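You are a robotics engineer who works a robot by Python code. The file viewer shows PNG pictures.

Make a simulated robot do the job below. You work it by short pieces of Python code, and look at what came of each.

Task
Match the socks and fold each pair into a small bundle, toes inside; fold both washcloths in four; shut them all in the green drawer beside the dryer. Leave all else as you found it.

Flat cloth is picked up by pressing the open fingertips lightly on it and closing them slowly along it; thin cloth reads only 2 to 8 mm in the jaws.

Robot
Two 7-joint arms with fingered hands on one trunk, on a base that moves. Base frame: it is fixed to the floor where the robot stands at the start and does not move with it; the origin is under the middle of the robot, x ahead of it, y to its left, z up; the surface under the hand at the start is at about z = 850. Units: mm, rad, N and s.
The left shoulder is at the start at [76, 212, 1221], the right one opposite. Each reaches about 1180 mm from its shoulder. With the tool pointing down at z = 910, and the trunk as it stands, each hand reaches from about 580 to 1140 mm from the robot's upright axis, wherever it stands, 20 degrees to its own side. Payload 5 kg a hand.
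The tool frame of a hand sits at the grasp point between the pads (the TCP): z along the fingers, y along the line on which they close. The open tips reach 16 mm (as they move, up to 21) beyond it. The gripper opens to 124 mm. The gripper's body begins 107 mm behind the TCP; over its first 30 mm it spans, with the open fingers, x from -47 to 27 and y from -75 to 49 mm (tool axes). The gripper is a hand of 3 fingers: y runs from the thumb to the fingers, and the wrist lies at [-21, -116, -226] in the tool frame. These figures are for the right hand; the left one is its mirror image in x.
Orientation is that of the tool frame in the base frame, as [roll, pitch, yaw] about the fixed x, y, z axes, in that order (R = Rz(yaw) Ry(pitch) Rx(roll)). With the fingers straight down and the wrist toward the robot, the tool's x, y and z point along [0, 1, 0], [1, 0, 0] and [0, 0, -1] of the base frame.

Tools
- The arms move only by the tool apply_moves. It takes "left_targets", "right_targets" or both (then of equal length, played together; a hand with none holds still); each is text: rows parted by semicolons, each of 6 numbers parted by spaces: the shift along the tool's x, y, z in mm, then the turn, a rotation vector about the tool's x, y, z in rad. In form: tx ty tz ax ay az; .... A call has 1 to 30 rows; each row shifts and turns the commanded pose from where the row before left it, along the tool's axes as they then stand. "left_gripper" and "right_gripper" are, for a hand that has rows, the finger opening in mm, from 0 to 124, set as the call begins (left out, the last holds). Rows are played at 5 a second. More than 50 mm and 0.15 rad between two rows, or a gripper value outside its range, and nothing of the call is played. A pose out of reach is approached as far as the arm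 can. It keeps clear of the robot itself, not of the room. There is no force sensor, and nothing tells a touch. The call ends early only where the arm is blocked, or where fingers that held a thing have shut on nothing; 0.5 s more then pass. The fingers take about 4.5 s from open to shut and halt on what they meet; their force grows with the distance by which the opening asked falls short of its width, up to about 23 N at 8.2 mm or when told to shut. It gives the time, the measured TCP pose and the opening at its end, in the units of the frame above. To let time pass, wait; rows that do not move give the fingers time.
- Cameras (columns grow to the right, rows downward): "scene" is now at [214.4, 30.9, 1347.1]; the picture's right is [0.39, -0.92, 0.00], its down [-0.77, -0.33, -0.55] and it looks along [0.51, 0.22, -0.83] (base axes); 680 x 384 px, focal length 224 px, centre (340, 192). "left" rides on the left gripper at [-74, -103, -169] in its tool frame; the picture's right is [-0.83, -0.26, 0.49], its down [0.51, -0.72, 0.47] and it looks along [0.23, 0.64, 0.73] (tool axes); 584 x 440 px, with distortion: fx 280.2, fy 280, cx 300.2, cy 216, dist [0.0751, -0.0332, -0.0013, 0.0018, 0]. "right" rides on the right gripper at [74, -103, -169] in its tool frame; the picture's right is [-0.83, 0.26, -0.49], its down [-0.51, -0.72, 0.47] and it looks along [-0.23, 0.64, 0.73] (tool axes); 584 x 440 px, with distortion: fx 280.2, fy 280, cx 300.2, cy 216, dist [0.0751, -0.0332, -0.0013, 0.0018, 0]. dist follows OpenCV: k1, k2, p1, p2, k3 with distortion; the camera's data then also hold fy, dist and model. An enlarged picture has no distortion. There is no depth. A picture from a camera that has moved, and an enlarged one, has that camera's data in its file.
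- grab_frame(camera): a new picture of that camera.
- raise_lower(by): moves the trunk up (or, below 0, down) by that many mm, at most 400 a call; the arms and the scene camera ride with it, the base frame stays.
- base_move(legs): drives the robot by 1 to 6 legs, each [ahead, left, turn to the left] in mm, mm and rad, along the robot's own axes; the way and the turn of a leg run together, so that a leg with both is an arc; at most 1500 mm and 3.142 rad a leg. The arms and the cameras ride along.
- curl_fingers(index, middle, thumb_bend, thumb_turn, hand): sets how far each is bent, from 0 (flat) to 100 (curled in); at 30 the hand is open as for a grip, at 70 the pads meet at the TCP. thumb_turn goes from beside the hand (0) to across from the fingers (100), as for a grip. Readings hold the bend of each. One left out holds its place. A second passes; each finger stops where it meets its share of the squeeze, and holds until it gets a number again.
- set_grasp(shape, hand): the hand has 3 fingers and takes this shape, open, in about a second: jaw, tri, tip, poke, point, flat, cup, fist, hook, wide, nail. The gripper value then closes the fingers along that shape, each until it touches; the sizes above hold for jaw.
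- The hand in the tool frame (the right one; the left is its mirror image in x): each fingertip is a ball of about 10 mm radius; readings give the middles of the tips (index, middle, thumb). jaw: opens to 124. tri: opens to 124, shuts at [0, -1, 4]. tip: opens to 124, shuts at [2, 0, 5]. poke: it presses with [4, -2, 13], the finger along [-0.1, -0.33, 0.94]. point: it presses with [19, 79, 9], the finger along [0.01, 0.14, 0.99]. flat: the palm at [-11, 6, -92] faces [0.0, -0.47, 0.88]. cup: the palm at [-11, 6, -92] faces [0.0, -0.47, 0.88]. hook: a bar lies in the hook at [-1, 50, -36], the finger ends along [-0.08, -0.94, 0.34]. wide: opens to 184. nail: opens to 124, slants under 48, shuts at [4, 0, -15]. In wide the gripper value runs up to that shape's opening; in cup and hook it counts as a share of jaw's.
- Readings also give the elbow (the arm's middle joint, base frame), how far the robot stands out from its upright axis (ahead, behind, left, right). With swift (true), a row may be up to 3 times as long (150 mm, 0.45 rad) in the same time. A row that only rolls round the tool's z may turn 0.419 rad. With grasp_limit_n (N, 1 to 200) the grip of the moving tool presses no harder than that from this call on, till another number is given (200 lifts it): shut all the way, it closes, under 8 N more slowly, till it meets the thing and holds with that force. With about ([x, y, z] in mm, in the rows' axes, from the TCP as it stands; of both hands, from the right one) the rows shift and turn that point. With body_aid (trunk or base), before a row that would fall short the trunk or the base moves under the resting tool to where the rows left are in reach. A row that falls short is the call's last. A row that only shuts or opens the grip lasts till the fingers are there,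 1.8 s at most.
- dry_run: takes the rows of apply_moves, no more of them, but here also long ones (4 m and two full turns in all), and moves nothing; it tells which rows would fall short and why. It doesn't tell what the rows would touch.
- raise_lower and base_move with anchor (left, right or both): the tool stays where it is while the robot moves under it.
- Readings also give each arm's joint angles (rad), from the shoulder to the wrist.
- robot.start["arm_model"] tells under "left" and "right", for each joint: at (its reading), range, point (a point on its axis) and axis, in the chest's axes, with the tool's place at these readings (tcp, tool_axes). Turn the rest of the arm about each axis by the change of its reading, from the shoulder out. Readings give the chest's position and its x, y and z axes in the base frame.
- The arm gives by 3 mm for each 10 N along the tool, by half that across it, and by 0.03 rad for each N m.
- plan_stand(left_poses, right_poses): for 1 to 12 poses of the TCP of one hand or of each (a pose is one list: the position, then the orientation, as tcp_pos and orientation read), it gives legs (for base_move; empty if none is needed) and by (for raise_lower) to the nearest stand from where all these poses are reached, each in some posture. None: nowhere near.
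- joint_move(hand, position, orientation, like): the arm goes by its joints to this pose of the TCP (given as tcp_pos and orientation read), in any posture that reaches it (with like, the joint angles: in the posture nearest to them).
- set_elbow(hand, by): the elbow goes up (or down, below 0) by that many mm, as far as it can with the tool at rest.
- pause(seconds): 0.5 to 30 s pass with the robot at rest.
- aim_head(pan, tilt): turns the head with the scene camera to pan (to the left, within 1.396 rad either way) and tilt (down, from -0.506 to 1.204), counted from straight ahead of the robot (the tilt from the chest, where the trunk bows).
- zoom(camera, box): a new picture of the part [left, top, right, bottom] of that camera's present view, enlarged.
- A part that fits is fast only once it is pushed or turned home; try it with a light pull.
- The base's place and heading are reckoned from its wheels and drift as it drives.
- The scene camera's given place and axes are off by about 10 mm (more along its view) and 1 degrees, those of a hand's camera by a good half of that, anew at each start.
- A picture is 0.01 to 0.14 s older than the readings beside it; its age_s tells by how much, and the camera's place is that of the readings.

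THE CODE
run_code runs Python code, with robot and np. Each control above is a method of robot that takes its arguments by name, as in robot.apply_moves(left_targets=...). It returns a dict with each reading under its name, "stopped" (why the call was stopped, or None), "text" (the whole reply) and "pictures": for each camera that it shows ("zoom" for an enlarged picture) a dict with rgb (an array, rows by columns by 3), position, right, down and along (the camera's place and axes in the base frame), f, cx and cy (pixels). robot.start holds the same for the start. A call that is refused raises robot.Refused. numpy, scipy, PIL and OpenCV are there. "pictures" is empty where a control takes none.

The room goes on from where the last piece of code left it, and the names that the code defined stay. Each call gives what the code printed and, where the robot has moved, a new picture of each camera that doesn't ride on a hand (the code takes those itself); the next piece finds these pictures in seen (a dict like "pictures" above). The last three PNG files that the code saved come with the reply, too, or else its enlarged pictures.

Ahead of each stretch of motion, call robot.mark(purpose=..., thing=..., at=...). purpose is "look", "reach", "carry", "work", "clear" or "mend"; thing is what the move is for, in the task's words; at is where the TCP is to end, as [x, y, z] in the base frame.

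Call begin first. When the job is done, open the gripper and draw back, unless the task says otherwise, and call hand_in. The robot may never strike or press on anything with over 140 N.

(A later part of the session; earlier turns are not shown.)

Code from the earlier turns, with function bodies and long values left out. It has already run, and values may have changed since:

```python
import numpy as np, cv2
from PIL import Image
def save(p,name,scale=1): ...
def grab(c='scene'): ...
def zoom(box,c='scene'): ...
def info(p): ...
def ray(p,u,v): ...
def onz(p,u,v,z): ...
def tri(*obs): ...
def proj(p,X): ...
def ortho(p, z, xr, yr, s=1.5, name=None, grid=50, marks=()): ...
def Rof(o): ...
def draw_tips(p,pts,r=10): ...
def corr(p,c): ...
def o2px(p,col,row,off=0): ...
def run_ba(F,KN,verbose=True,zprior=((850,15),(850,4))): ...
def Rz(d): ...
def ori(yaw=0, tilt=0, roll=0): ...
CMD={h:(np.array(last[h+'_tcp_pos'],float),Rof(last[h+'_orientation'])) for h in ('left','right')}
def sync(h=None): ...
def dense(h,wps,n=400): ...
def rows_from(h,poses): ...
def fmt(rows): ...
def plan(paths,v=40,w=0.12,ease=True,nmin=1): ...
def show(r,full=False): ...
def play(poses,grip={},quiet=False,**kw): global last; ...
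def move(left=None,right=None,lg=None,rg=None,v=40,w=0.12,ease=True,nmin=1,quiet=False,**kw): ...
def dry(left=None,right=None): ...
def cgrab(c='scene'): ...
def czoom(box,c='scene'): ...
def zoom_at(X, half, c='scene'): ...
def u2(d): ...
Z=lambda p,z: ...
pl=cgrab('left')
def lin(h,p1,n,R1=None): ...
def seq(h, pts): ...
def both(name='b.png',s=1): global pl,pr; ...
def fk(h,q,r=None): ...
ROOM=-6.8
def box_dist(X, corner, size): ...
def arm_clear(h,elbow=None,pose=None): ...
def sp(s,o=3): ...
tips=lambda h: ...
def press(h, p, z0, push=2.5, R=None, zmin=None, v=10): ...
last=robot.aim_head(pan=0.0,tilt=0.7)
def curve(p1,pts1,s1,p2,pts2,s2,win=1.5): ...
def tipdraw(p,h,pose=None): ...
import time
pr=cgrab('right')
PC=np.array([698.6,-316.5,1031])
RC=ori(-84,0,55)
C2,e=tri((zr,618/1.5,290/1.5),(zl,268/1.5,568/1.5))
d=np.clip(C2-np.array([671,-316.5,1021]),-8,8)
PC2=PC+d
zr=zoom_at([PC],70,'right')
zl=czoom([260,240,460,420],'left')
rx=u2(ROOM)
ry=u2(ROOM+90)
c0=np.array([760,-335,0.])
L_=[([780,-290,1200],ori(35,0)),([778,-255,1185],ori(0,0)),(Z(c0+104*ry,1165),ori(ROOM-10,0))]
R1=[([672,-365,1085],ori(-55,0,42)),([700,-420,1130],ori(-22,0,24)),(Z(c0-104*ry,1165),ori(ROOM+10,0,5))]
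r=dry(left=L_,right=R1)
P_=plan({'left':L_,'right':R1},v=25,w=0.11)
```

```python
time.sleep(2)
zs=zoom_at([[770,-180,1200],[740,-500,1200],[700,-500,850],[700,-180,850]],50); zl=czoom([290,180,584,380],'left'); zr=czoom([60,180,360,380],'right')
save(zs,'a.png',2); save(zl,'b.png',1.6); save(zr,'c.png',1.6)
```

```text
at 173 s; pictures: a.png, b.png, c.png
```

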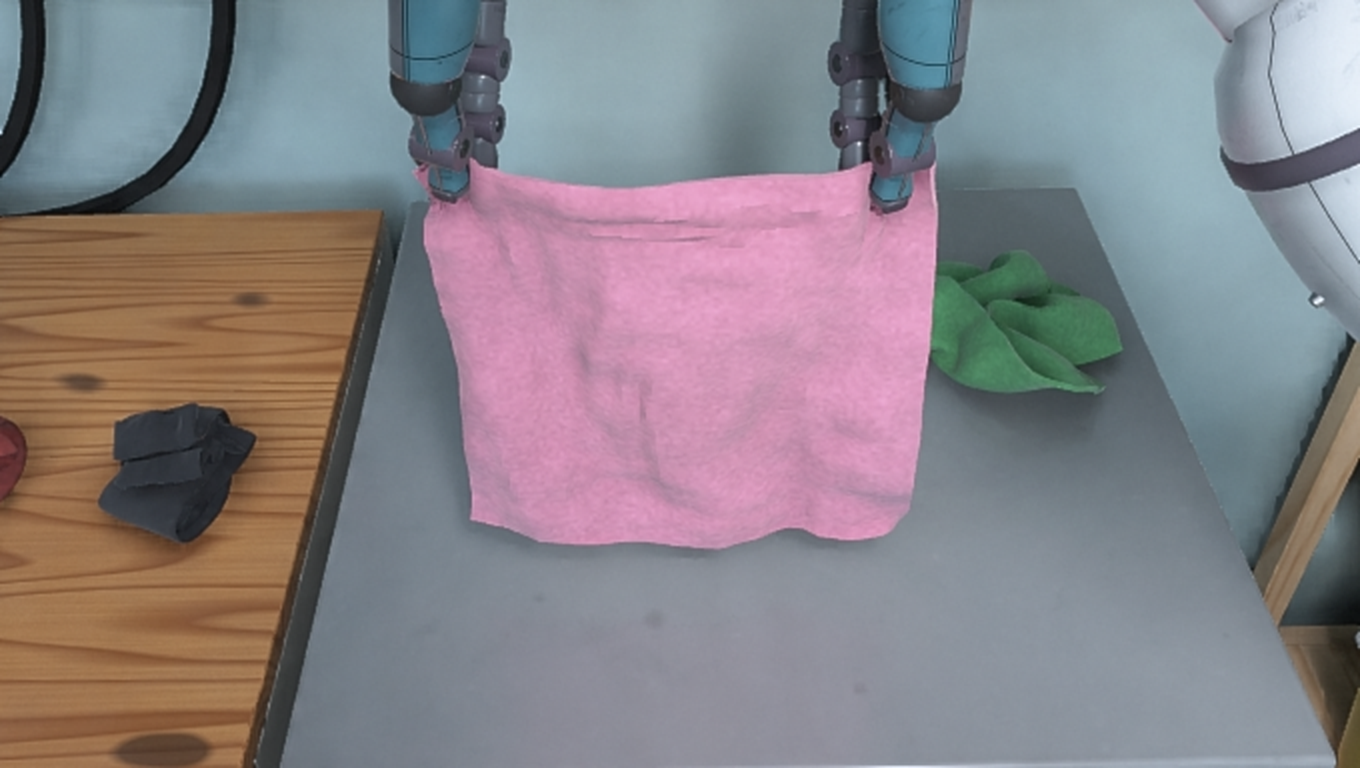

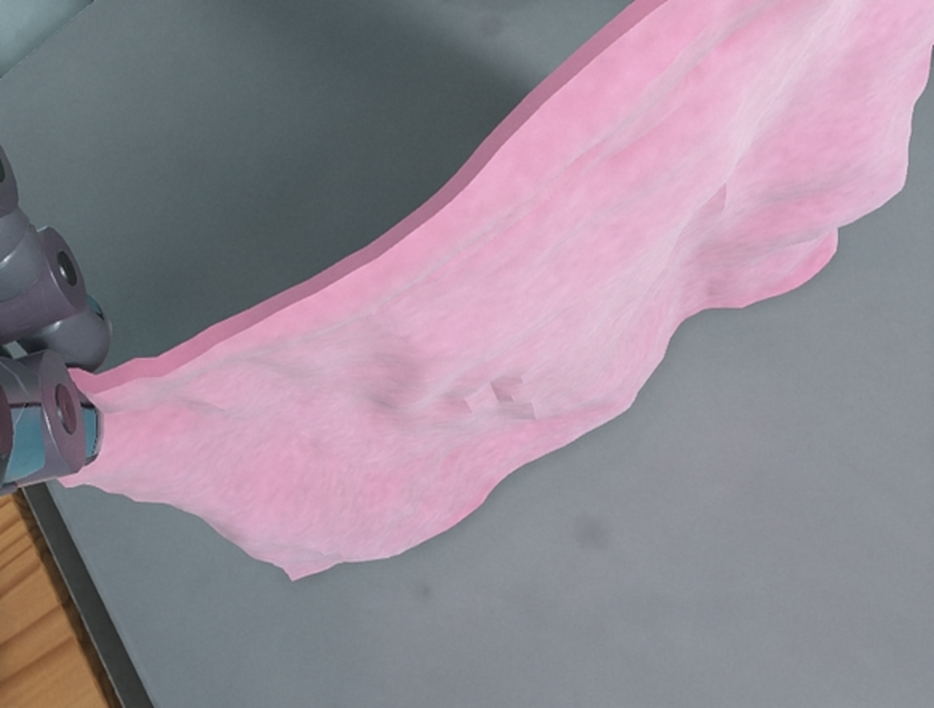

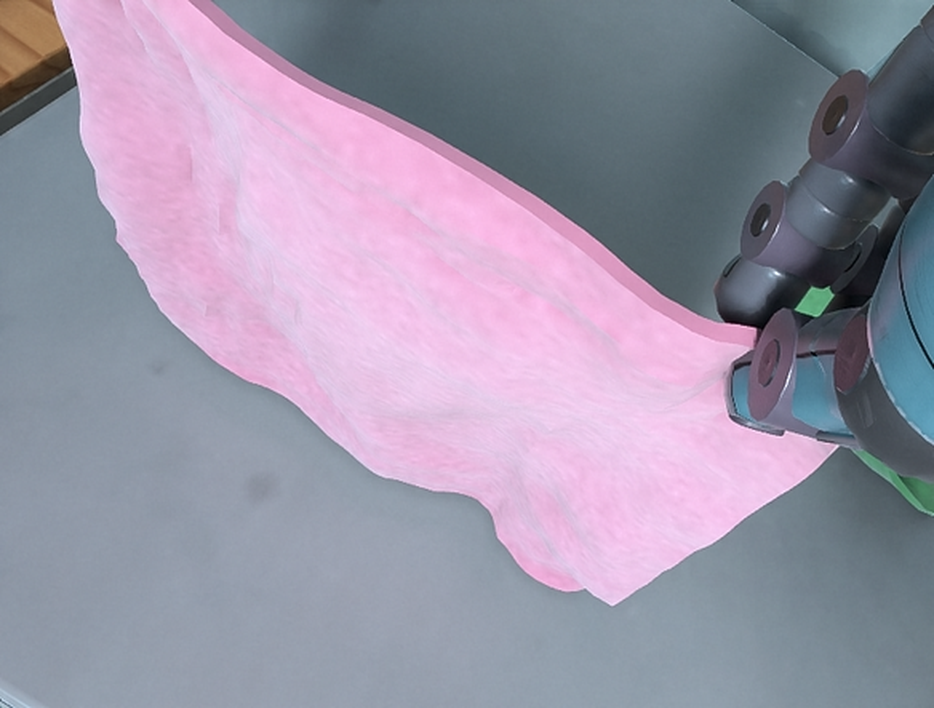

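```python
def UV(u,v,z=0): return u*rx+v*ry+np.array([0,0,z],float)
def uv(X): X=np.asarray(X,float); return np.round([X@rx,X@ry,X[2]],1)
print('A',uv(tri((zs,471/2,520/2),(zl,292/1.6,580/1.6))[0]),tri((zs,471/2,520/2),(zl,292/1.6,580/1.6))[1])
print('mid',uv(tri((zs,720/2,548/2),(zl,634/1.6,400/1.6),(zr,380/1.6,475/1.6))[0]))
print('kink',uv(tri((zs,912/2,497/2),(zl,905/1.6,188/1.6),(zr,612/1.6,603/1.6))[0]))
print('lobe',uv(tri((zs,885/2,536/2),(zl,825/1.6,265/1.6),(zr,565/1.6,591/1.6))[0]))
print('C',uv(tri((zs,935/2,163/2),(pl,572,103))[0]),'B',uv(tri((zs,415/2,172/2),(pr,650-584,97))[0]))
print(uv(CMD['left'][0]),uv(CMD['right'][0]))
def pair(u,v,z,tilt=0,half=106,sp=10,skew=0):
    return (UV(u+skew,v+half,z),ori(ROOM-sp,tilt,0)),(UV(u-skew,v-half,z),ori(ROOM+sp,tilt,0))
def pairs(lst,**k):
    ps_=[pair(*a,**k) for a in lst]; return dict(left=[p[0] for p in ps_],right=[p[1] for p in ps_])
dry(**pairs([(930,-185,1140,0),(870,-185,1060,0),(760,-185,965,0),(830,-185,950,-30),(885,-185,880,-50)]))
```

```text
A [ 797.6 -114.4  900.7] [0.1, 0.1]
mid [ 783.1 -270.9  889.6]
kink [ 780.3 -383.1  936.9]
lobe [ 786.1 -368.5  890.7]
C [ 798.9 -367.2 1148.6] B [ 806.5 -114.9 1149.8]
[ 794.3 -138.7 1165. ] [ 794.3 -346.7 1165. ]
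every row is in reach
left fingertips at the last pose, as now bent (base frame): [[864.0, -190.0, 876.0], [873.0, -168.0, 877.0], [858.0, -178.0, 888.0]]
right fingertips at the last pose, as now bent (base frame): [[843.0, -382.0, 874.0], [843.0, -409.0, 875.0], [832.0, -393.0, 888.0]]
at 173 s; pictures: scene
```

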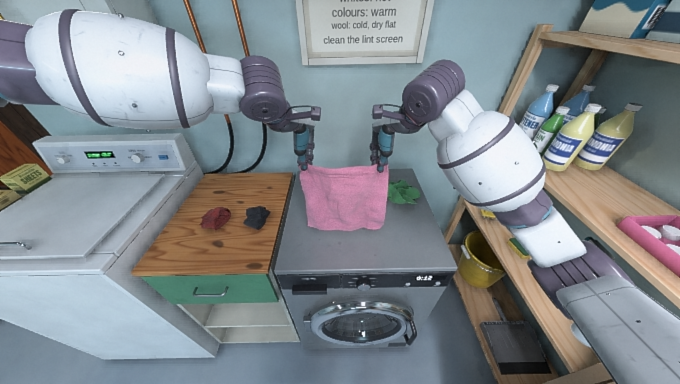

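```python
robot.mark(purpose='work',thing='lay the pink washcloth flat',at=UV(745,-291,975).tolist())
move(**pairs([(900,-195,1168,0),(975,-185,1150,0)]),v=28,quiet=True)
move(**pairs([(950,-185,1118,0),(900,-185,1075,0),(820,-185,1015,0),(745,-185,972,0)]),v=22)
print(arm_clear('left'),arm_clear('right'))
def orthoUV(p,z,ur,vr,s=2,grid=50,marks=()):
    q=dict(p); M=Rz(ROOM).T
    for k in ('position','right','down','along'): q[k]=M@p[k]
    return ortho(q,z,ur,vr,s,None,grid,[M@np.asarray(m,float) for m in marks])
both('c.png'); zs=zoom_at([UV(950,-40,850),UV(950,-340,850),UV(720,-40,850),UV(720,-340,980)],50); save(zs,'a.png',2)
Image.fromarray(np.hstack([orthoUV(q,855,(720,1000),(-350,-20),s=1.4) for q in (zs,pl,pr)])).save('b.png')
```

```text
t=179.4 stopped=None
 l: [731.3, -165.4, 972.5] err [0.9, 1.3, 0.5] [0.002, -0.002, -0.001] open 0.0 tips [[-8.9, 1.2, 5.1], [14.2, 1.7, 2.7], [1.1, -14.0, 4.1]] elb [485.0, 266.0, 1380.7]
 r: [705.1, -375.4, 973.1] err [-0.2, 1.8, 1.1] [-0.004, 0.002, 0.005] open 0.0 tips [[11.3, 3.7, 5.3], [-16.5, 3.3, 6.0], [0.0, -13.9, 4.8]] elb [326.9, -715.0, 1027.1]
  ! left joints allow a turn about the tool's z of: [0.524, -1.92]
  ! right joints allow a turn about the tool's z of: [0.698, -4.014]
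{'washer': 399, 'cab': 291, 'dryer': 288, 'sink': 685, 'shelf': 882} {'washer': 781, 'cab': 427, 'dryer': 202, 'sink': 82, 'shelf': 239}
at 180 s; pictures: scene, c.png, a.png, b.png
```

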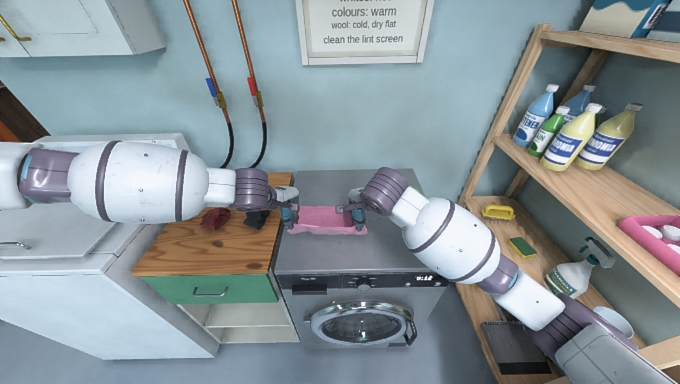

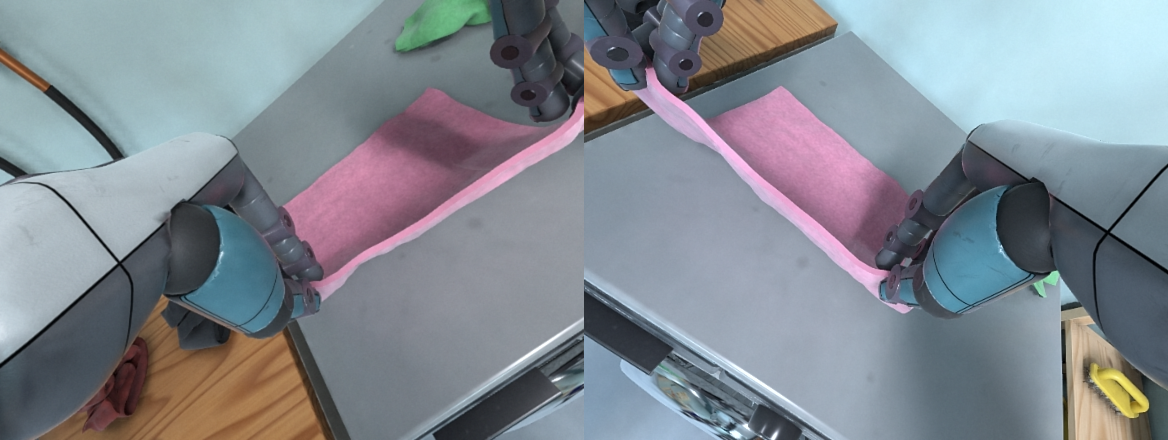

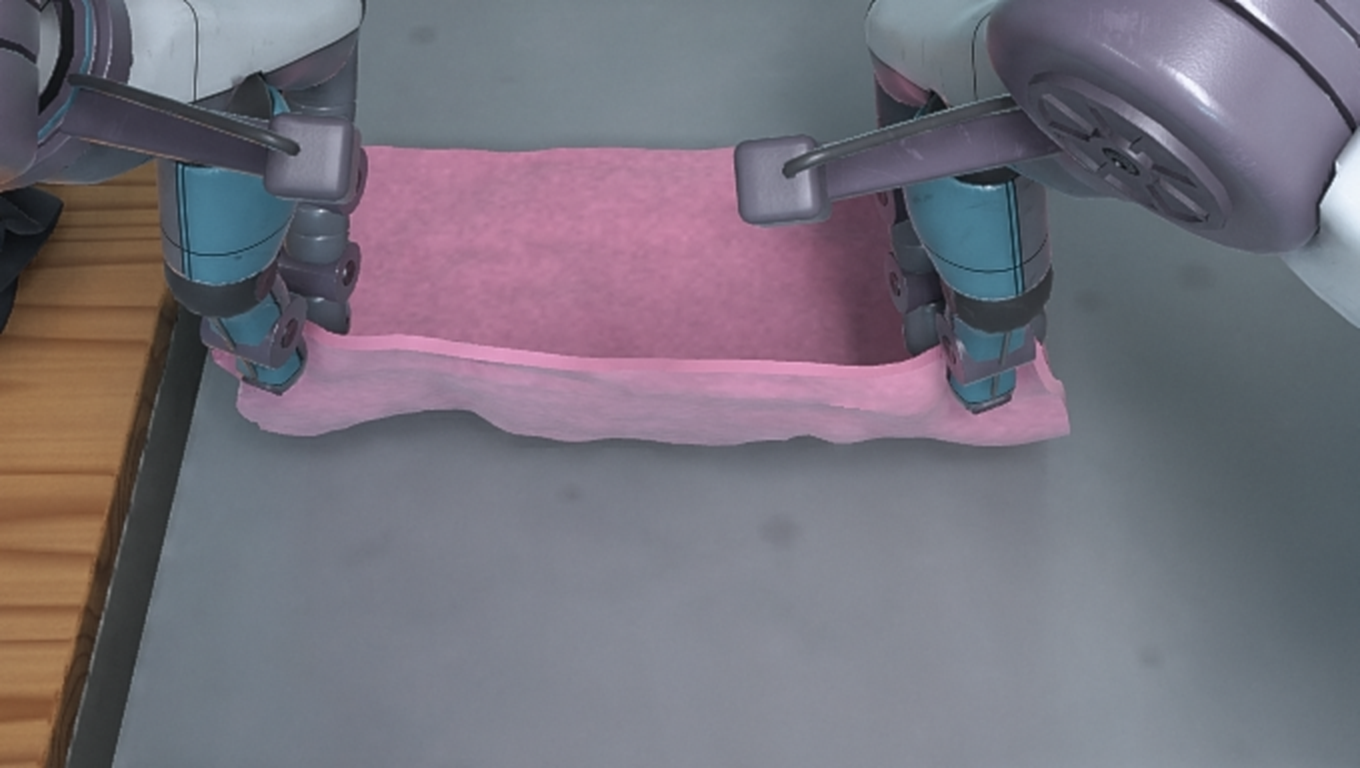

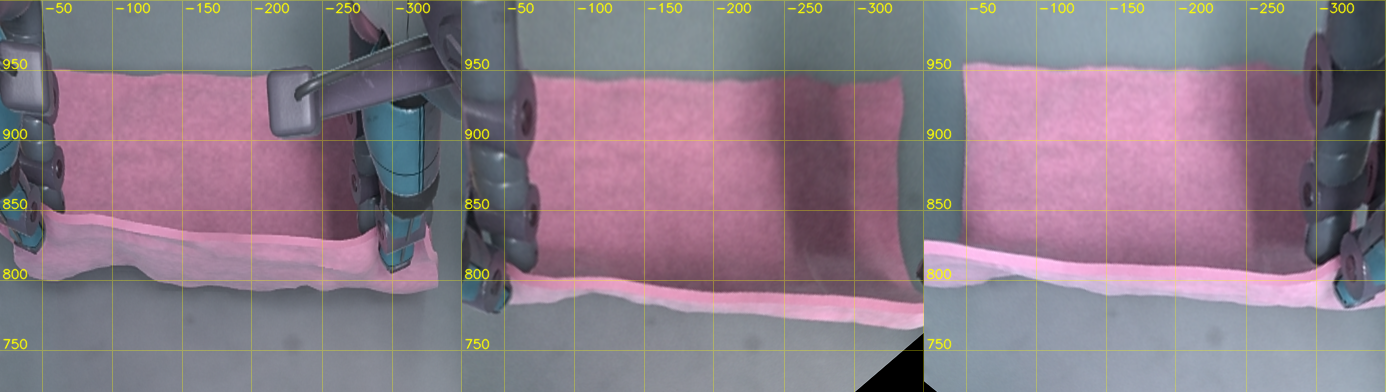

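```python
W=pairs([(790,-186,982,-10),(845,-186,968,-24),(895,-186,925,-37),(928,-186,879,-45)],half=110,sp=7)
W['left'][-1][0][2]-=3
r=dry(**W)
if 'every row' in r['text']:
    robot.mark(purpose='work',thing='fold the pink washcloth in half',at=W['right'][-1][0].tolist())
    move(**W,v=20)
    print(arm_clear('left'),arm_clear('right'))
    both('c.png'); zs=zoom_at([UV(960,-40,850),UV(960,-340,850),UV(780,-40,850),UV(780,-340,900)],50); save(zs,'a.png',2)
    Image.fromarray(np.hstack([orthoUV(q,860,(760,1000),(-350,-20),s=1.4) for q in (zs,pl,pr)])).save('b.png')
```

```text
every row is in reach
left fingertips at the last pose, as now bent (base frame): [[908.0, -193.0, 871.0], [916.0, -170.0, 873.0], [901.0, -180.0, 883.0]]
right fingertips at the last pose, as now bent (base frame): [[886.0, -392.0, 873.0], [885.0, -419.0, 873.0], [873.0, -403.0, 886.0]]
t=182.7 stopped=None
 l: [912.8, -185.2, 876.8] err [0.3, 0.1, 0.8] [0.0, -0.001, 0.003] open 0.0 tips [[-8.9, 1.2, 5.1], [14.2, 1.7, 2.7], [1.1, -14.0, 4.1]] elb [589.9, -53.9, 1249.0]
 r: [886.6, -401.8, 881.5] err [0.2, 2.0, 2.5] [0.001, 0.0, -0.001] open 0.0 tips [[11.3, 3.7, 5.3], [-16.1, 3.0, 4.7], [0.0, -13.9, 4.8]] elb [534.0, -447.1, 1222.9]
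  ! left joints allow a turn about the tool's z of: [0.175, -0.698]
  ! right joints allow a turn about the tool's z of: [0.175, 0.0]
{'washer': 471, 'cab': 218, 'dryer': 208, 'sink': 728, 'shelf': 855} {'washer': 738, 'cab': 356, 'dryer': 211, 'sink': 421, 'shelf': 529}
at 183 s; pictures: scene, c.png, a.png, b.png
```

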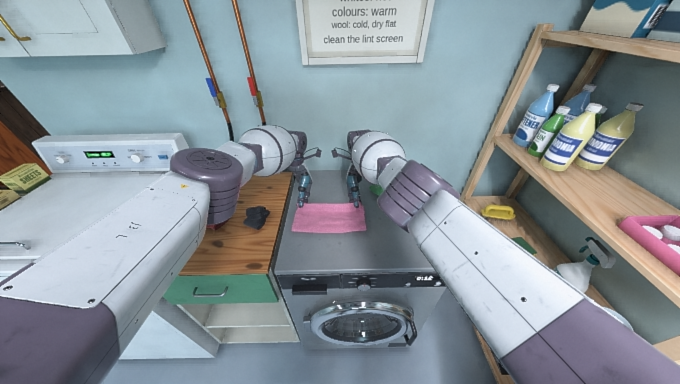

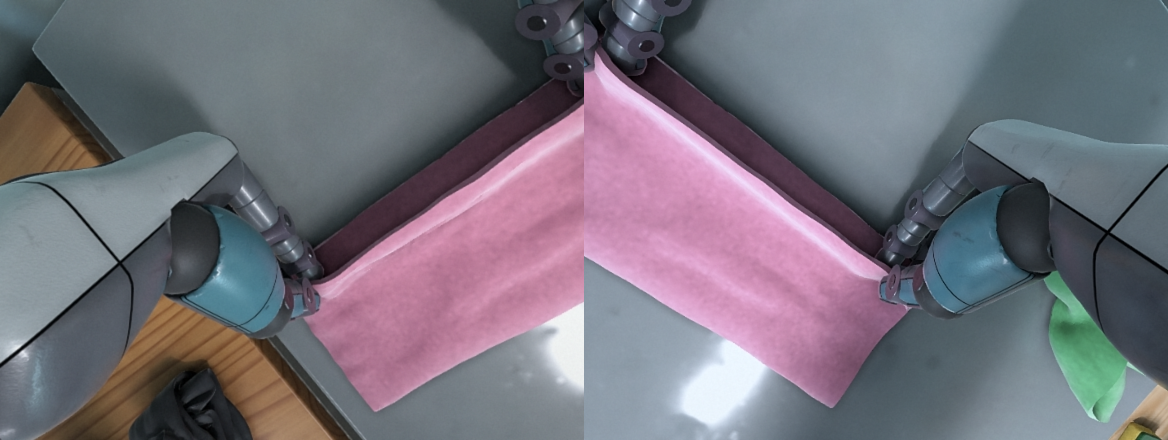

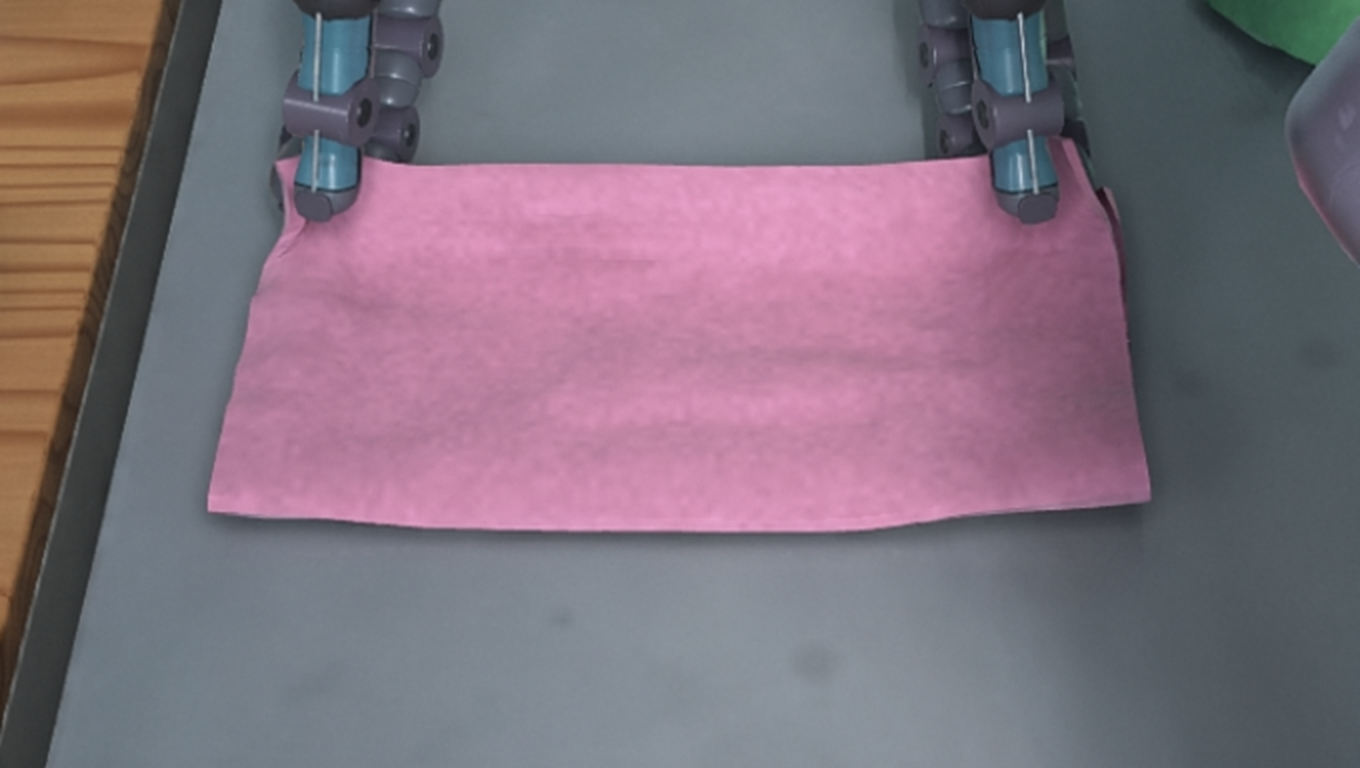

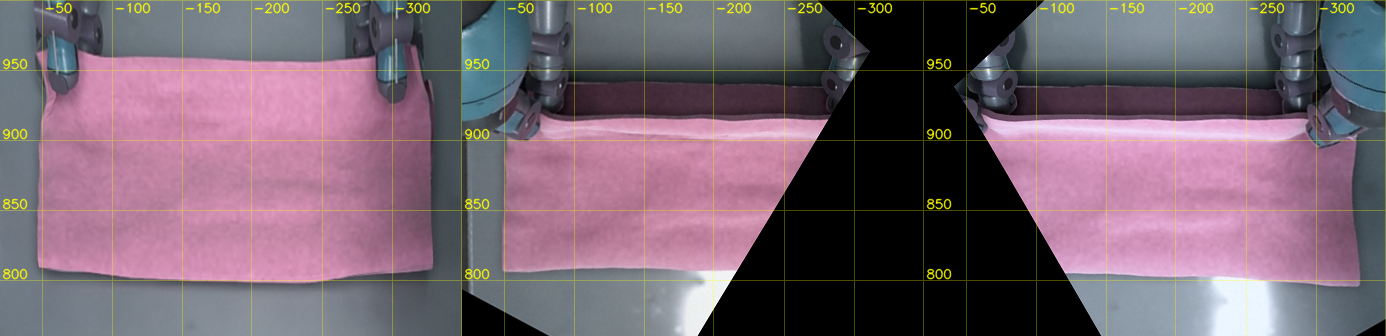

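```python
P_={}
for h in ('left','right'):
    pe,Rt=CMD[h]; yaw=ROOM+(-7 if h=='left' else 7)
    p1=pe-Rt[:,1]*6+[0,0,1.5]+4*rx
    P_[h]=seq(h,[(p1,3),(p1+18*rx+[0,0,3],2,ori(yaw,-42)),(p1+36*rx+[0,0,18],2,ori(yaw,-36)),(p1+40*rx+[0,0,55],2,ori(yaw,-26))])
r=robot.dry_run(left_targets=fmt(rows_from('left',P_['left'])),right_targets=fmt(rows_from('right',P_['right']))); print(r['text'])
if 'every row' in r['text']:
    robot.mark(purpose='clear',thing='pink washcloth',at=P_['right'][-1][0].tolist())
    play(P_,{'left':14,'right':14})
    both('c.png'); zs=zoom_at([UV(960,-40,850),UV(960,-340,850),UV(780,-40,850),UV(780,-340,900)],50); save(zs,'a.png',2)
    Image.fromarray(np.hstack([orthoUV(q,860,(760,1000),(-350,-20),s=1.4) for q in (zs,pl,pr)])).save('b.png')
```

```text
every row is in reach
left fingertips at the last pose, as now bent (base frame): [[950.0, -197.0, 932.0], [956.0, -174.0, 933.0], [939.0, -184.0, 940.0]]
right fingertips at the last pose, as now bent (base frame): [[928.0, -397.0, 934.0], [927.0, -424.0, 935.0], [911.0, -408.0, 942.0]]
t=186.1 stopped=None
 l: [951.4, -188.7, 937.9] err [-0.6, 0.8, 1.2] [-0.002, -0.007, -0.003] open 14.0 tips [[-7.5, 17.5, 5.5], [14.4, 17.5, 5.5], [0.3, -18.0, 3.5]] elb [590.1, 48.9, 1332.1]
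 r: [924.8, -407.6, 941.0] err [-1.1, 1.4, 1.3] [0.001, -0.001, 0.004] open 14.2 tips [[7.8, 17.4, 5.5], [-16.1, 17.4, 4.4], [0.3, -18.2, 4.7]] elb [501.9, -573.9, 1169.0]
  ! left joints allow a turn about the tool's z of: [0.873, -1.222]
  ! right joints allow a turn about the tool's z of: [1.047, -0.873]
at 186 s; pictures: scene, c.png, a.png, b.png
```

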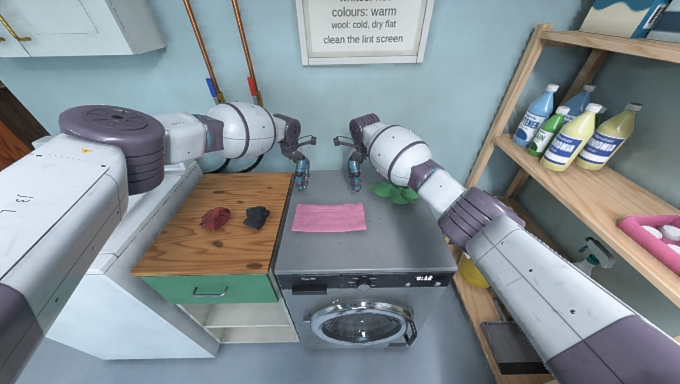

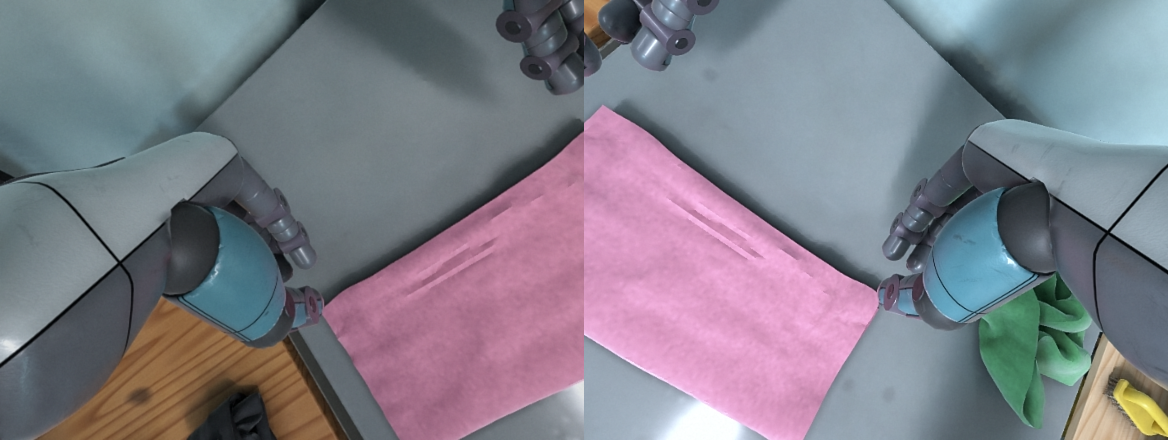

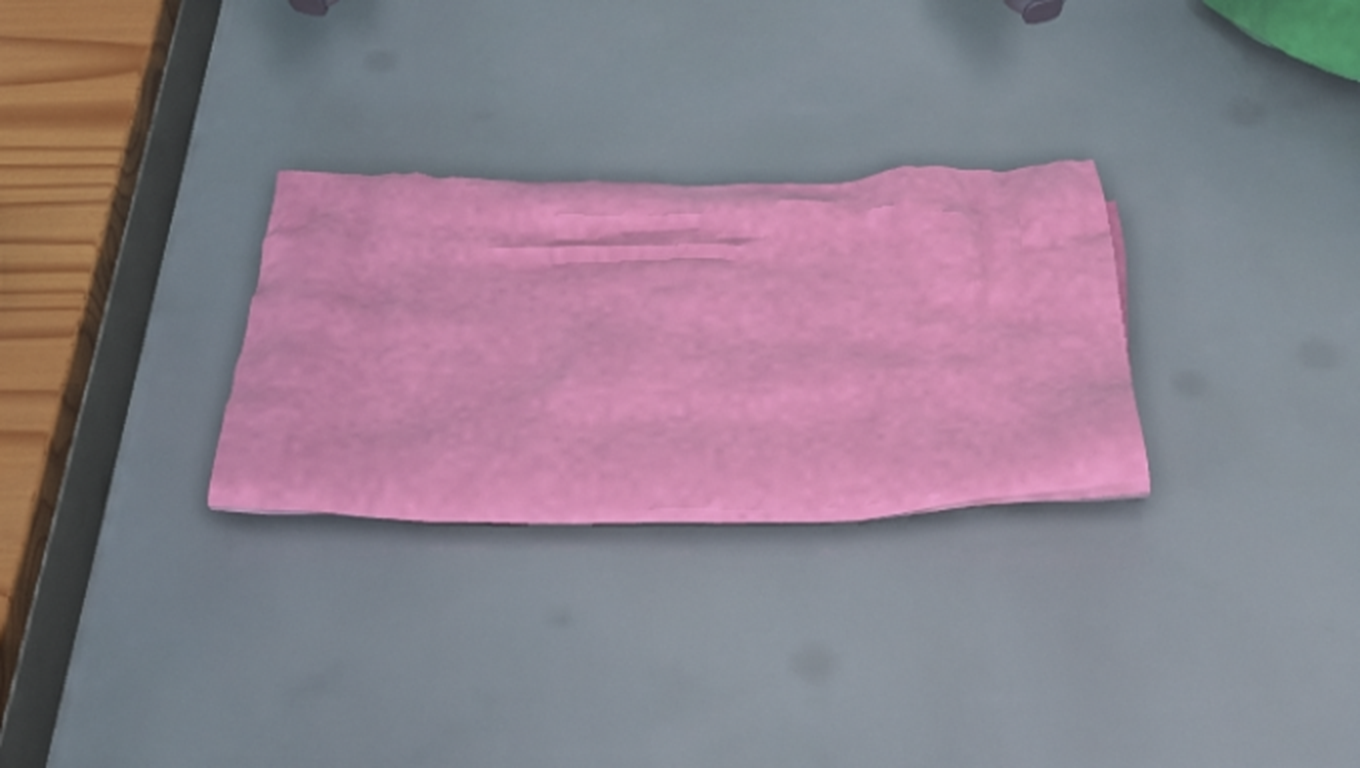

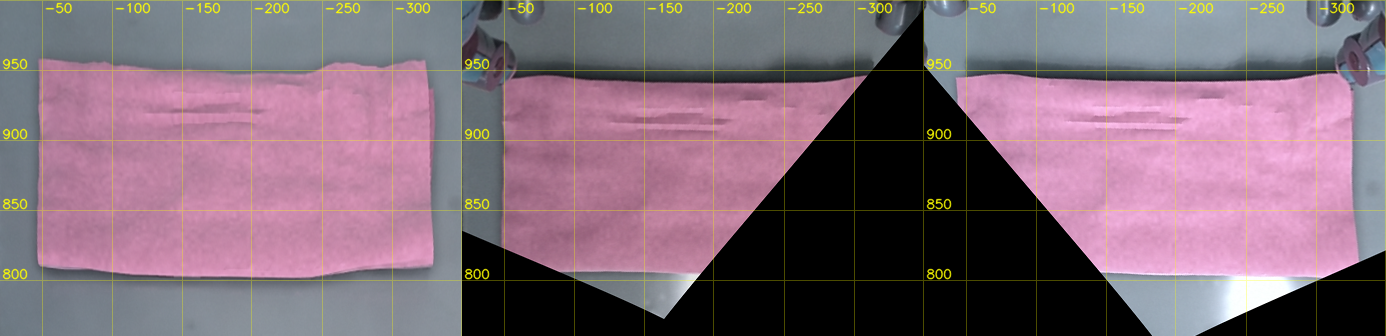

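```python
YR=ROOM+90
L_=[(UV(900,20,1000),ori(ROOM-7,-12)),(UV(780,190,1040),ori(ROOM-10,0))]
R1=[(UV(920,-312,945),ori(40,-8)),(UV(877,-309,895),ori(YR,6))]
r=dry(left=L_+[(UV(780,190,1040),None)]*3,right=R1+[(UV(877,-309,870),None),(UV(877,-190,975),ori(YR,-20)),(UV(877,-65,885),ori(YR,-45))])
if 'every row' in r['text']:
    robot.mark(purpose='reach',thing='end of the halved pink washcloth',at=UV(877,-309,870).tolist())
    move(left=L_,right=R1,rg=44,w=0.13)
    print(arm_clear('left'),arm_clear('right'))
    both('c.png'); zs=zoom_at([UV(960,-200,850),UV(960,-380,850),UV(780,-200,850),UV(780,-380,900)],30); save(zs,'a.png',2)
    Image.fromarray(np.hstack([orthoUV(q,857,(760,1000),(-380,-160),s=2,marks=tips('right')) for q in (zs,pr)])).save('b.png')
```

```text
right hand would fall short: row 5 (row 5: joint 2 at its end (1 is at the shoulder); short by 5.0 mm and 0.017 rad; the last pose is in reach with the trunk moved by -250.0 mm; with body_aid the robot looks for a place from which the rows are in reach)
left fingertips at the last pose, as now bent (base frame): [[811.0, 85.0, 1035.0], [817.0, 107.0, 1035.0], [780.0, 102.0, 1037.0]]
right fingertips at the last pose, as now bent (base frame): [[857.0, -158.0, 870.0], [881.0, -161.0, 870.0], [862.0, -183.0, 895.0]]
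at 186 s; pictures: scene
```

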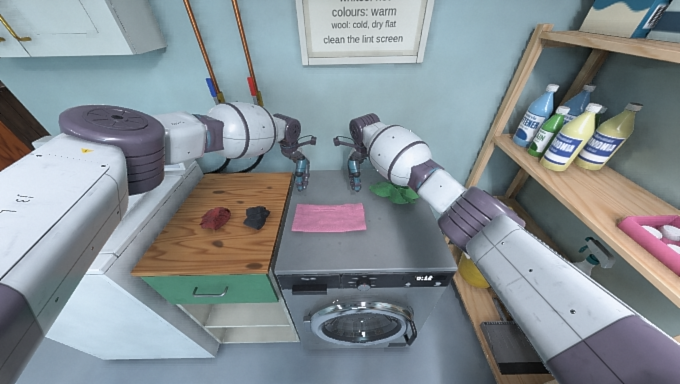

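```python
r=dry(left=L_+[(UV(780,190,1040),None)]*4,right=R1+[(UV(877,-309,870),None),(UV(877,-190,975),ori(YR,-18)),(UV(877,-68,885),ori(YR,-35)),(UV(877,-25,900),ori(YR,-22))])
if 'every row' in r['text']:
    robot.mark(purpose='reach',thing='end of the halved pink washcloth',at=UV(877,-309,870).tolist())
    move(left=L_,right=R1,rg=44,w=0.13)
    print(arm_clear('left'),arm_clear('right'))
    both('c.png'); zs=zoom_at([UV(960,-200,850),UV(960,-380,850),UV(780,-200,850),UV(780,-380,900)],30); save(zs,'a.png',2)
    Image.fromarray(np.hstack([orthoUV(q,857,(760,1000),(-380,-160),s=2,marks=tips('right')) for q in (zs,pr)])).save('b.png')
```

```text
every row is in reach
left fingertips at the last pose, as now bent (base frame): [[811.0, 85.0, 1035.0], [817.0, 107.0, 1035.0], [780.0, 102.0, 1037.0]]
right fingertips at the last pose, as now bent (base frame): [[862.0, -113.0, 890.0], [886.0, -116.0, 890.0], [866.0, -146.0, 904.0]]
t=190.1 stopped=None
 l: [796.9, 96.7, 1039.8] err [-0.1, 0.4, -0.2] [0.001, -0.002, -0.0] open 14.0 tips [[-7.5, 17.5, 5.5], [14.4, 17.5, 5.5], [0.3, -18.0, 3.5]] elb [332.9, 385.8, 1377.0]
 r: [834.3, -409.8, 895.4] err [0.1, 0.9, 0.4] [0.001, -0.0, 0.002] open 42.5 tips [[9.5, 32.7, 5.1], [-16.2, 32.2, 4.5], [0.3, -33.3, 4.6]] elb [414.0, -673.0, 1085.1]
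  ! left joints allow a turn about the tool's z of: [3.316, -2.618]
  ! right joints allow a turn about the tool's z of: [2.793, -1.92]
{'washer': 329, 'cab': 356, 'dryer': 424, 'sink': 953, 'shelf': 1151} {'washer': 873, 'cab': 464, 'dryer': 169, 'sink': 176, 'shelf': 291}
at 190 s; pictures: scene, c.png, a.png, b.png
```

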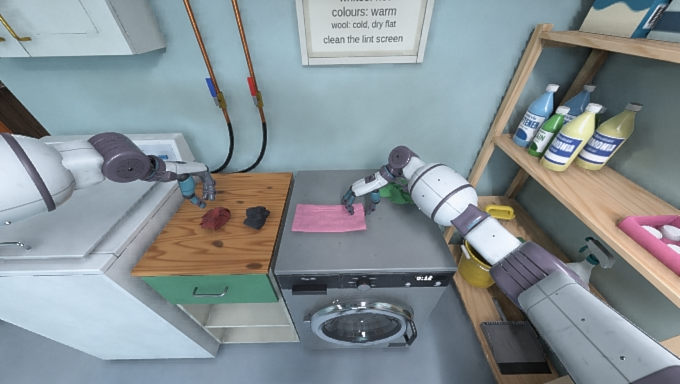

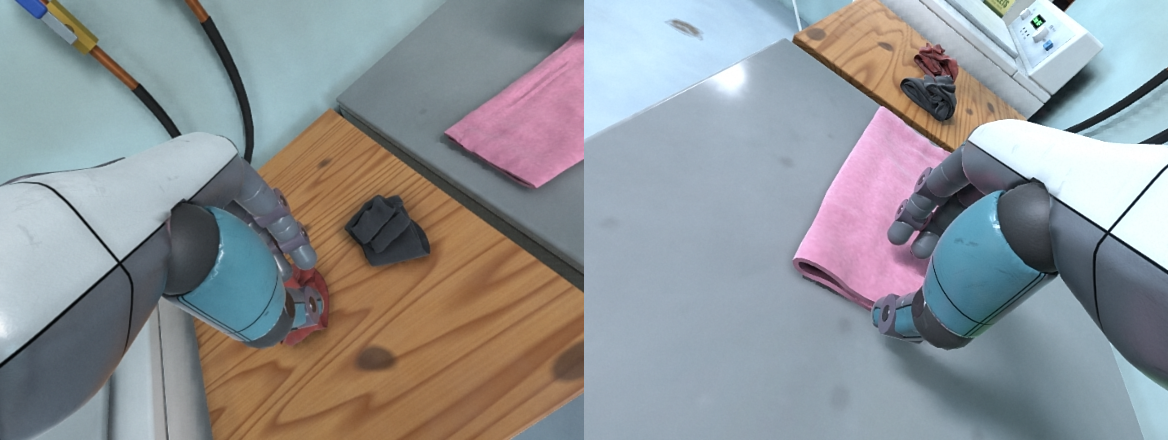

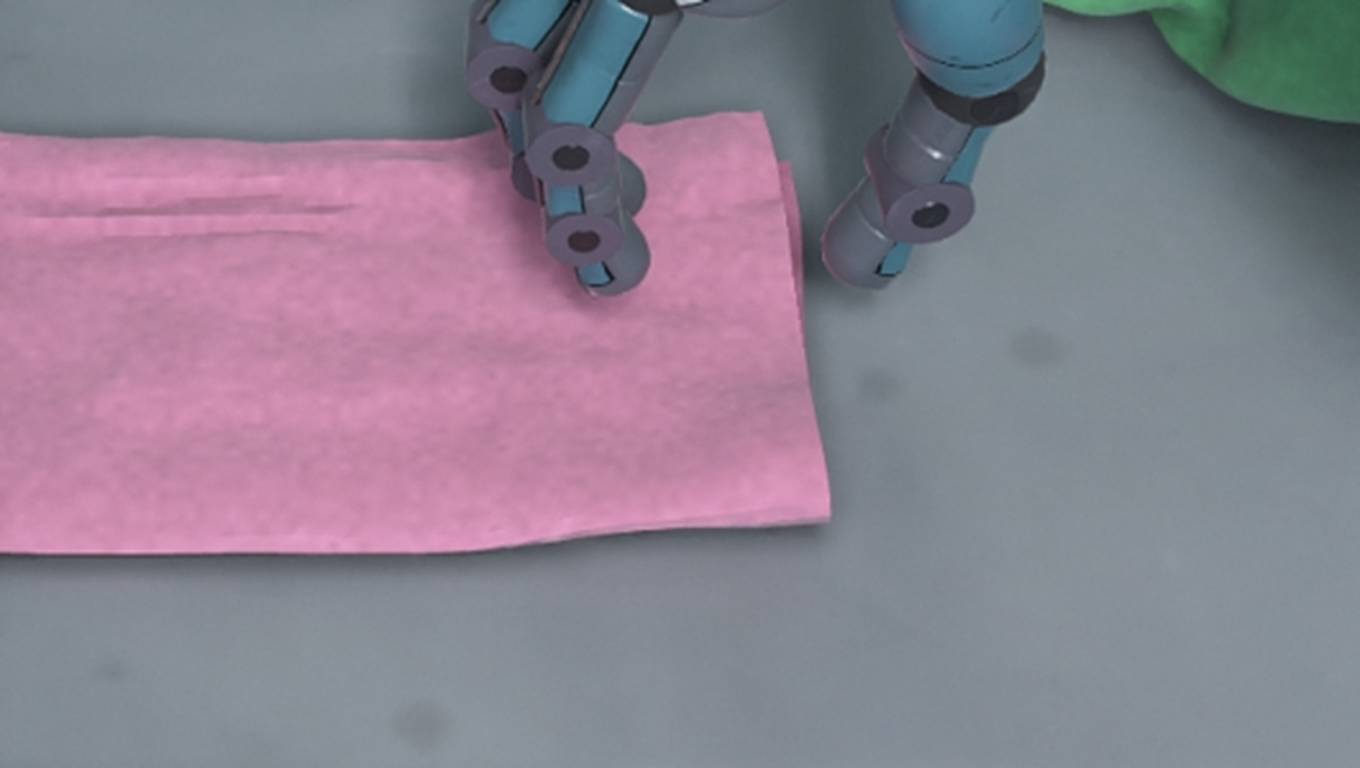

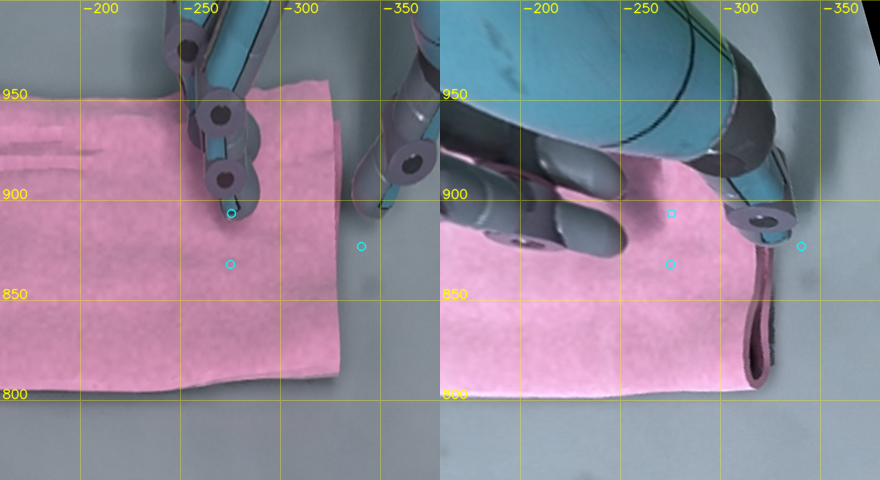

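```python
g=UV(875,-306)
move(right=[(Z(g,880),None)],v=12,quiet=True)
zm=press('right',g,871,zmin=862)
show(last)
zr=zoom_at([UV(860,-315,858)],65,'right'); save(zr,'a.png',1.6)
zs=zoom_at([UV(875,-305,860)],75); save(zs,'b.png',1.5)
```

```text
z cmd 871 meas 872.7
t=191.7 stopped=None
 l: [796.3, 97.0, 1040.5] err [-0.7, 0.7, 0.5] [-0.002, -0.002, -0.0] open 14.0 tips [[-7.5, 17.5, 5.5], [14.4, 17.5, 5.5], [0.3, -18.0, 3.5]] elb [332.9, 385.8, 1377.0]
 r: [832.6, -406.7, 872.7] err [-0.0, 0.8, 1.7] [0.003, -0.0, 0.002] open 42.8 tips [[9.5, 32.7, 5.1], [-16.2, 32.2, 4.5], [0.3, -33.3, 4.6]] elb [411.0, -667.0, 1075.9]
  ! right joints allow a turn about the tool's z of: [3.491, -1.92]
at 192 s; pictures: scene, a.png, b.png
```

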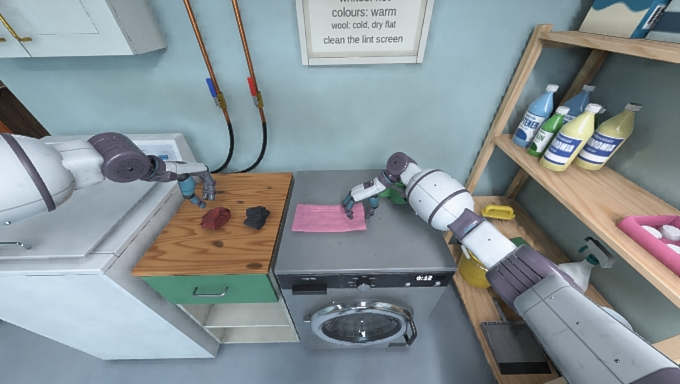

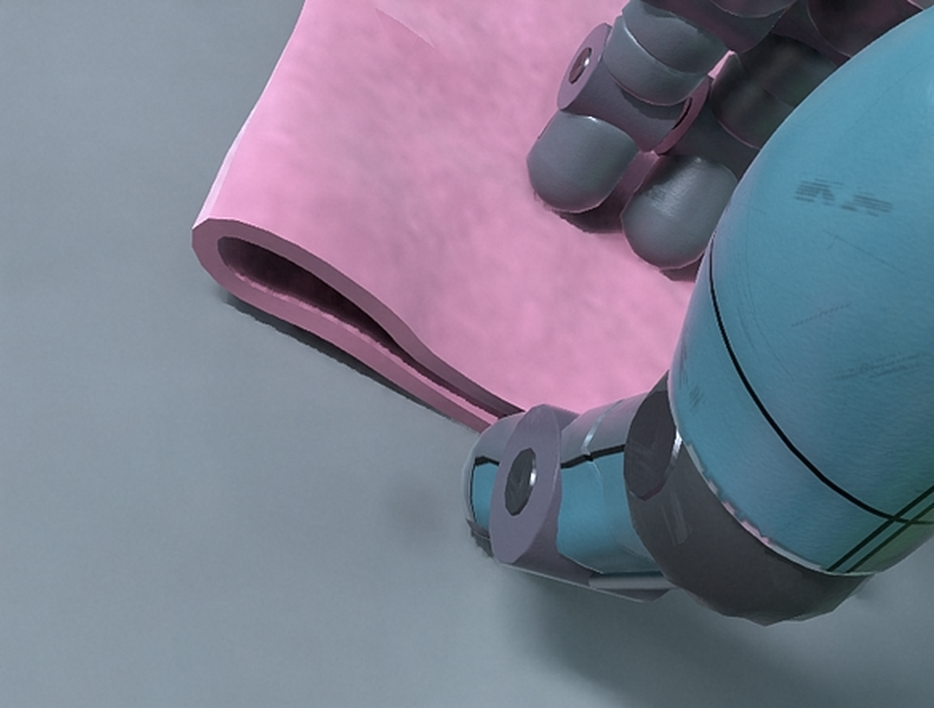

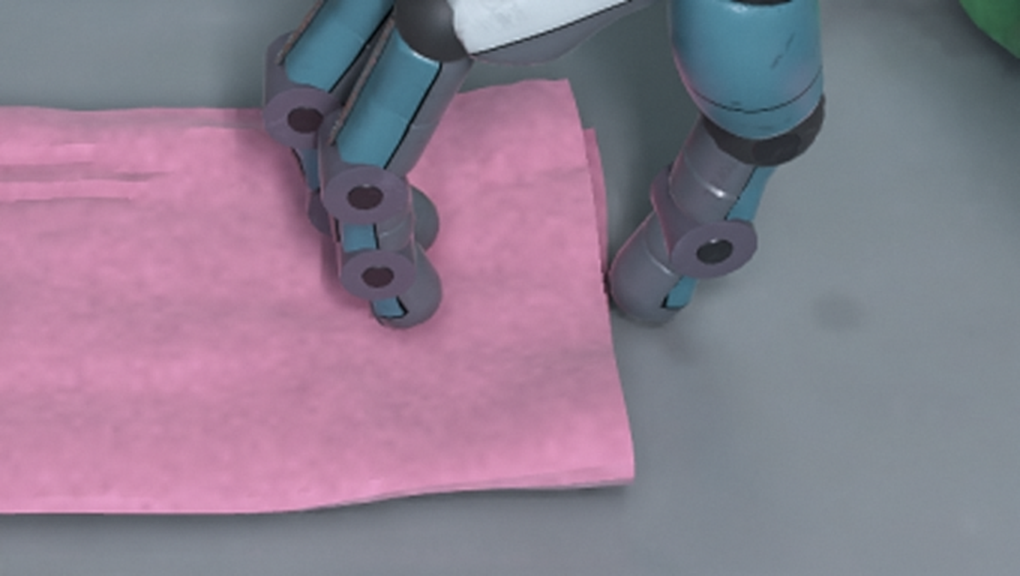

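```python
def scoop(h,yaw,dz,push=2.0,n=8,pin='fingers',yf0=32.4,yt0=-33.3,yf1=6,yt1=-14.5,sgn=1):
    # close with one side standing still and the two tips kept dz apart in height
    p0,R0_=CMD[h]; zm=last[h+'_tcp_pos'][2]; p0=Z(p0,zm-push)
    ya0=yf0 if pin=='fingers' else yt0
    Pf=p0+R0_@np.array([0,ya0,4.6]); out=[]
    for i in range(n+1):
        f=min(1,i/(n-1)); yf=yf0+(yf1-yf0)*f; yt=yt0+(yt1-yt0)*f
        t=sgn*np.degrees(np.arcsin(min(0.5,dz/(yf-yt)))); R=ori(yaw,t)
        out.append((Pf-R@np.array([0,yf if pin=='fingers' else yt,4.6]),R))
    return out
P_=scoop('right',YR,7.3)
print([(uv(p).tolist()) for p,R in P_])
play({'right':P_},{'right':0})
zr=zoom_at([UV(860,-295,865)],70,'right'); save(zr,'a.png',1.3)
g2=CMD['right'][0]; v2=uv(g2)[1]
robot.mark(purpose='work',thing='fold the pink washcloth in four',at=UV(875,-68,885).tolist())
move(right=[(UV(875,v2+3,895),ori(YR,14)),(UV(875,v2+22,930),ori(YR,3))],v=16)
zr=zoom_at([UV(860,-265,900)],90,'right'); save(zr,'b.png',1.3)
zs=zoom_at([UV(875,-255,890)],110); save(zs,'c.png',1.5)
```

```text
[[875.0, -306.0, 870.5], [875.0, -302.3, 870.5], [875.0, -298.6, 870.6], [875.0, -294.8, 870.7], [875.0, -291.2, 870.9], [875.0, -287.5, 871.0], [875.0, -283.9, 871.3], [875.0, -280.5, 871.7], [875.0, -280.5, 871.7]]
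t=194.0 stopped=None
 l: [796.2, 97.2, 1040.2] err [-0.8, 0.9, 0.2] [-0.002, -0.002, -0.0] open 14.0 tips [[-7.5, 17.5, 5.5], [14.4, 17.5, 5.5], [0.3, -18.0, 3.5]] elb [332.9, 385.8, 1377.0]
 r: [836.0, -382.4, 875.2] err [0.4, -0.2, 3.5] [0.002, -0.002, -0.002] open 0.0 tips [[8.8, 8.9, 5.6], [-15.6, 6.8, 6.3], [-0.1, -12.6, 5.3]] elb [399.0, -654.0, 1052.1]
  ! right joints allow a turn about the tool's z of: [4.014, -1.745]
t=195.8 stopped=None
 l: [796.9, 97.1, 1040.3] err [-0.1, 0.8, 0.3] [0.001, -0.002, -0.0] open 14.0 tips [[-7.5, 17.5, 5.5], [14.4, 17.5, 5.5], [0.3, -18.0, 3.5]] elb [332.9, 385.8, 1377.0]
 r: [838.5, -359.7, 930.9] err [0.3, 0.6, 0.9] [0.002, 0.002, 0.005] open 0.0 tips [[12.2, 4.8, 5.7], [-16.6, 7.3, 5.1], [-3.6, -8.5, 4.4]] elb [435.9, -652.9, 1100.0]
  ! right joints allow a turn about the tool's z of: [2.618, -1.92]
at 196 s; pictures: scene, a.png, b.png, c.png
```

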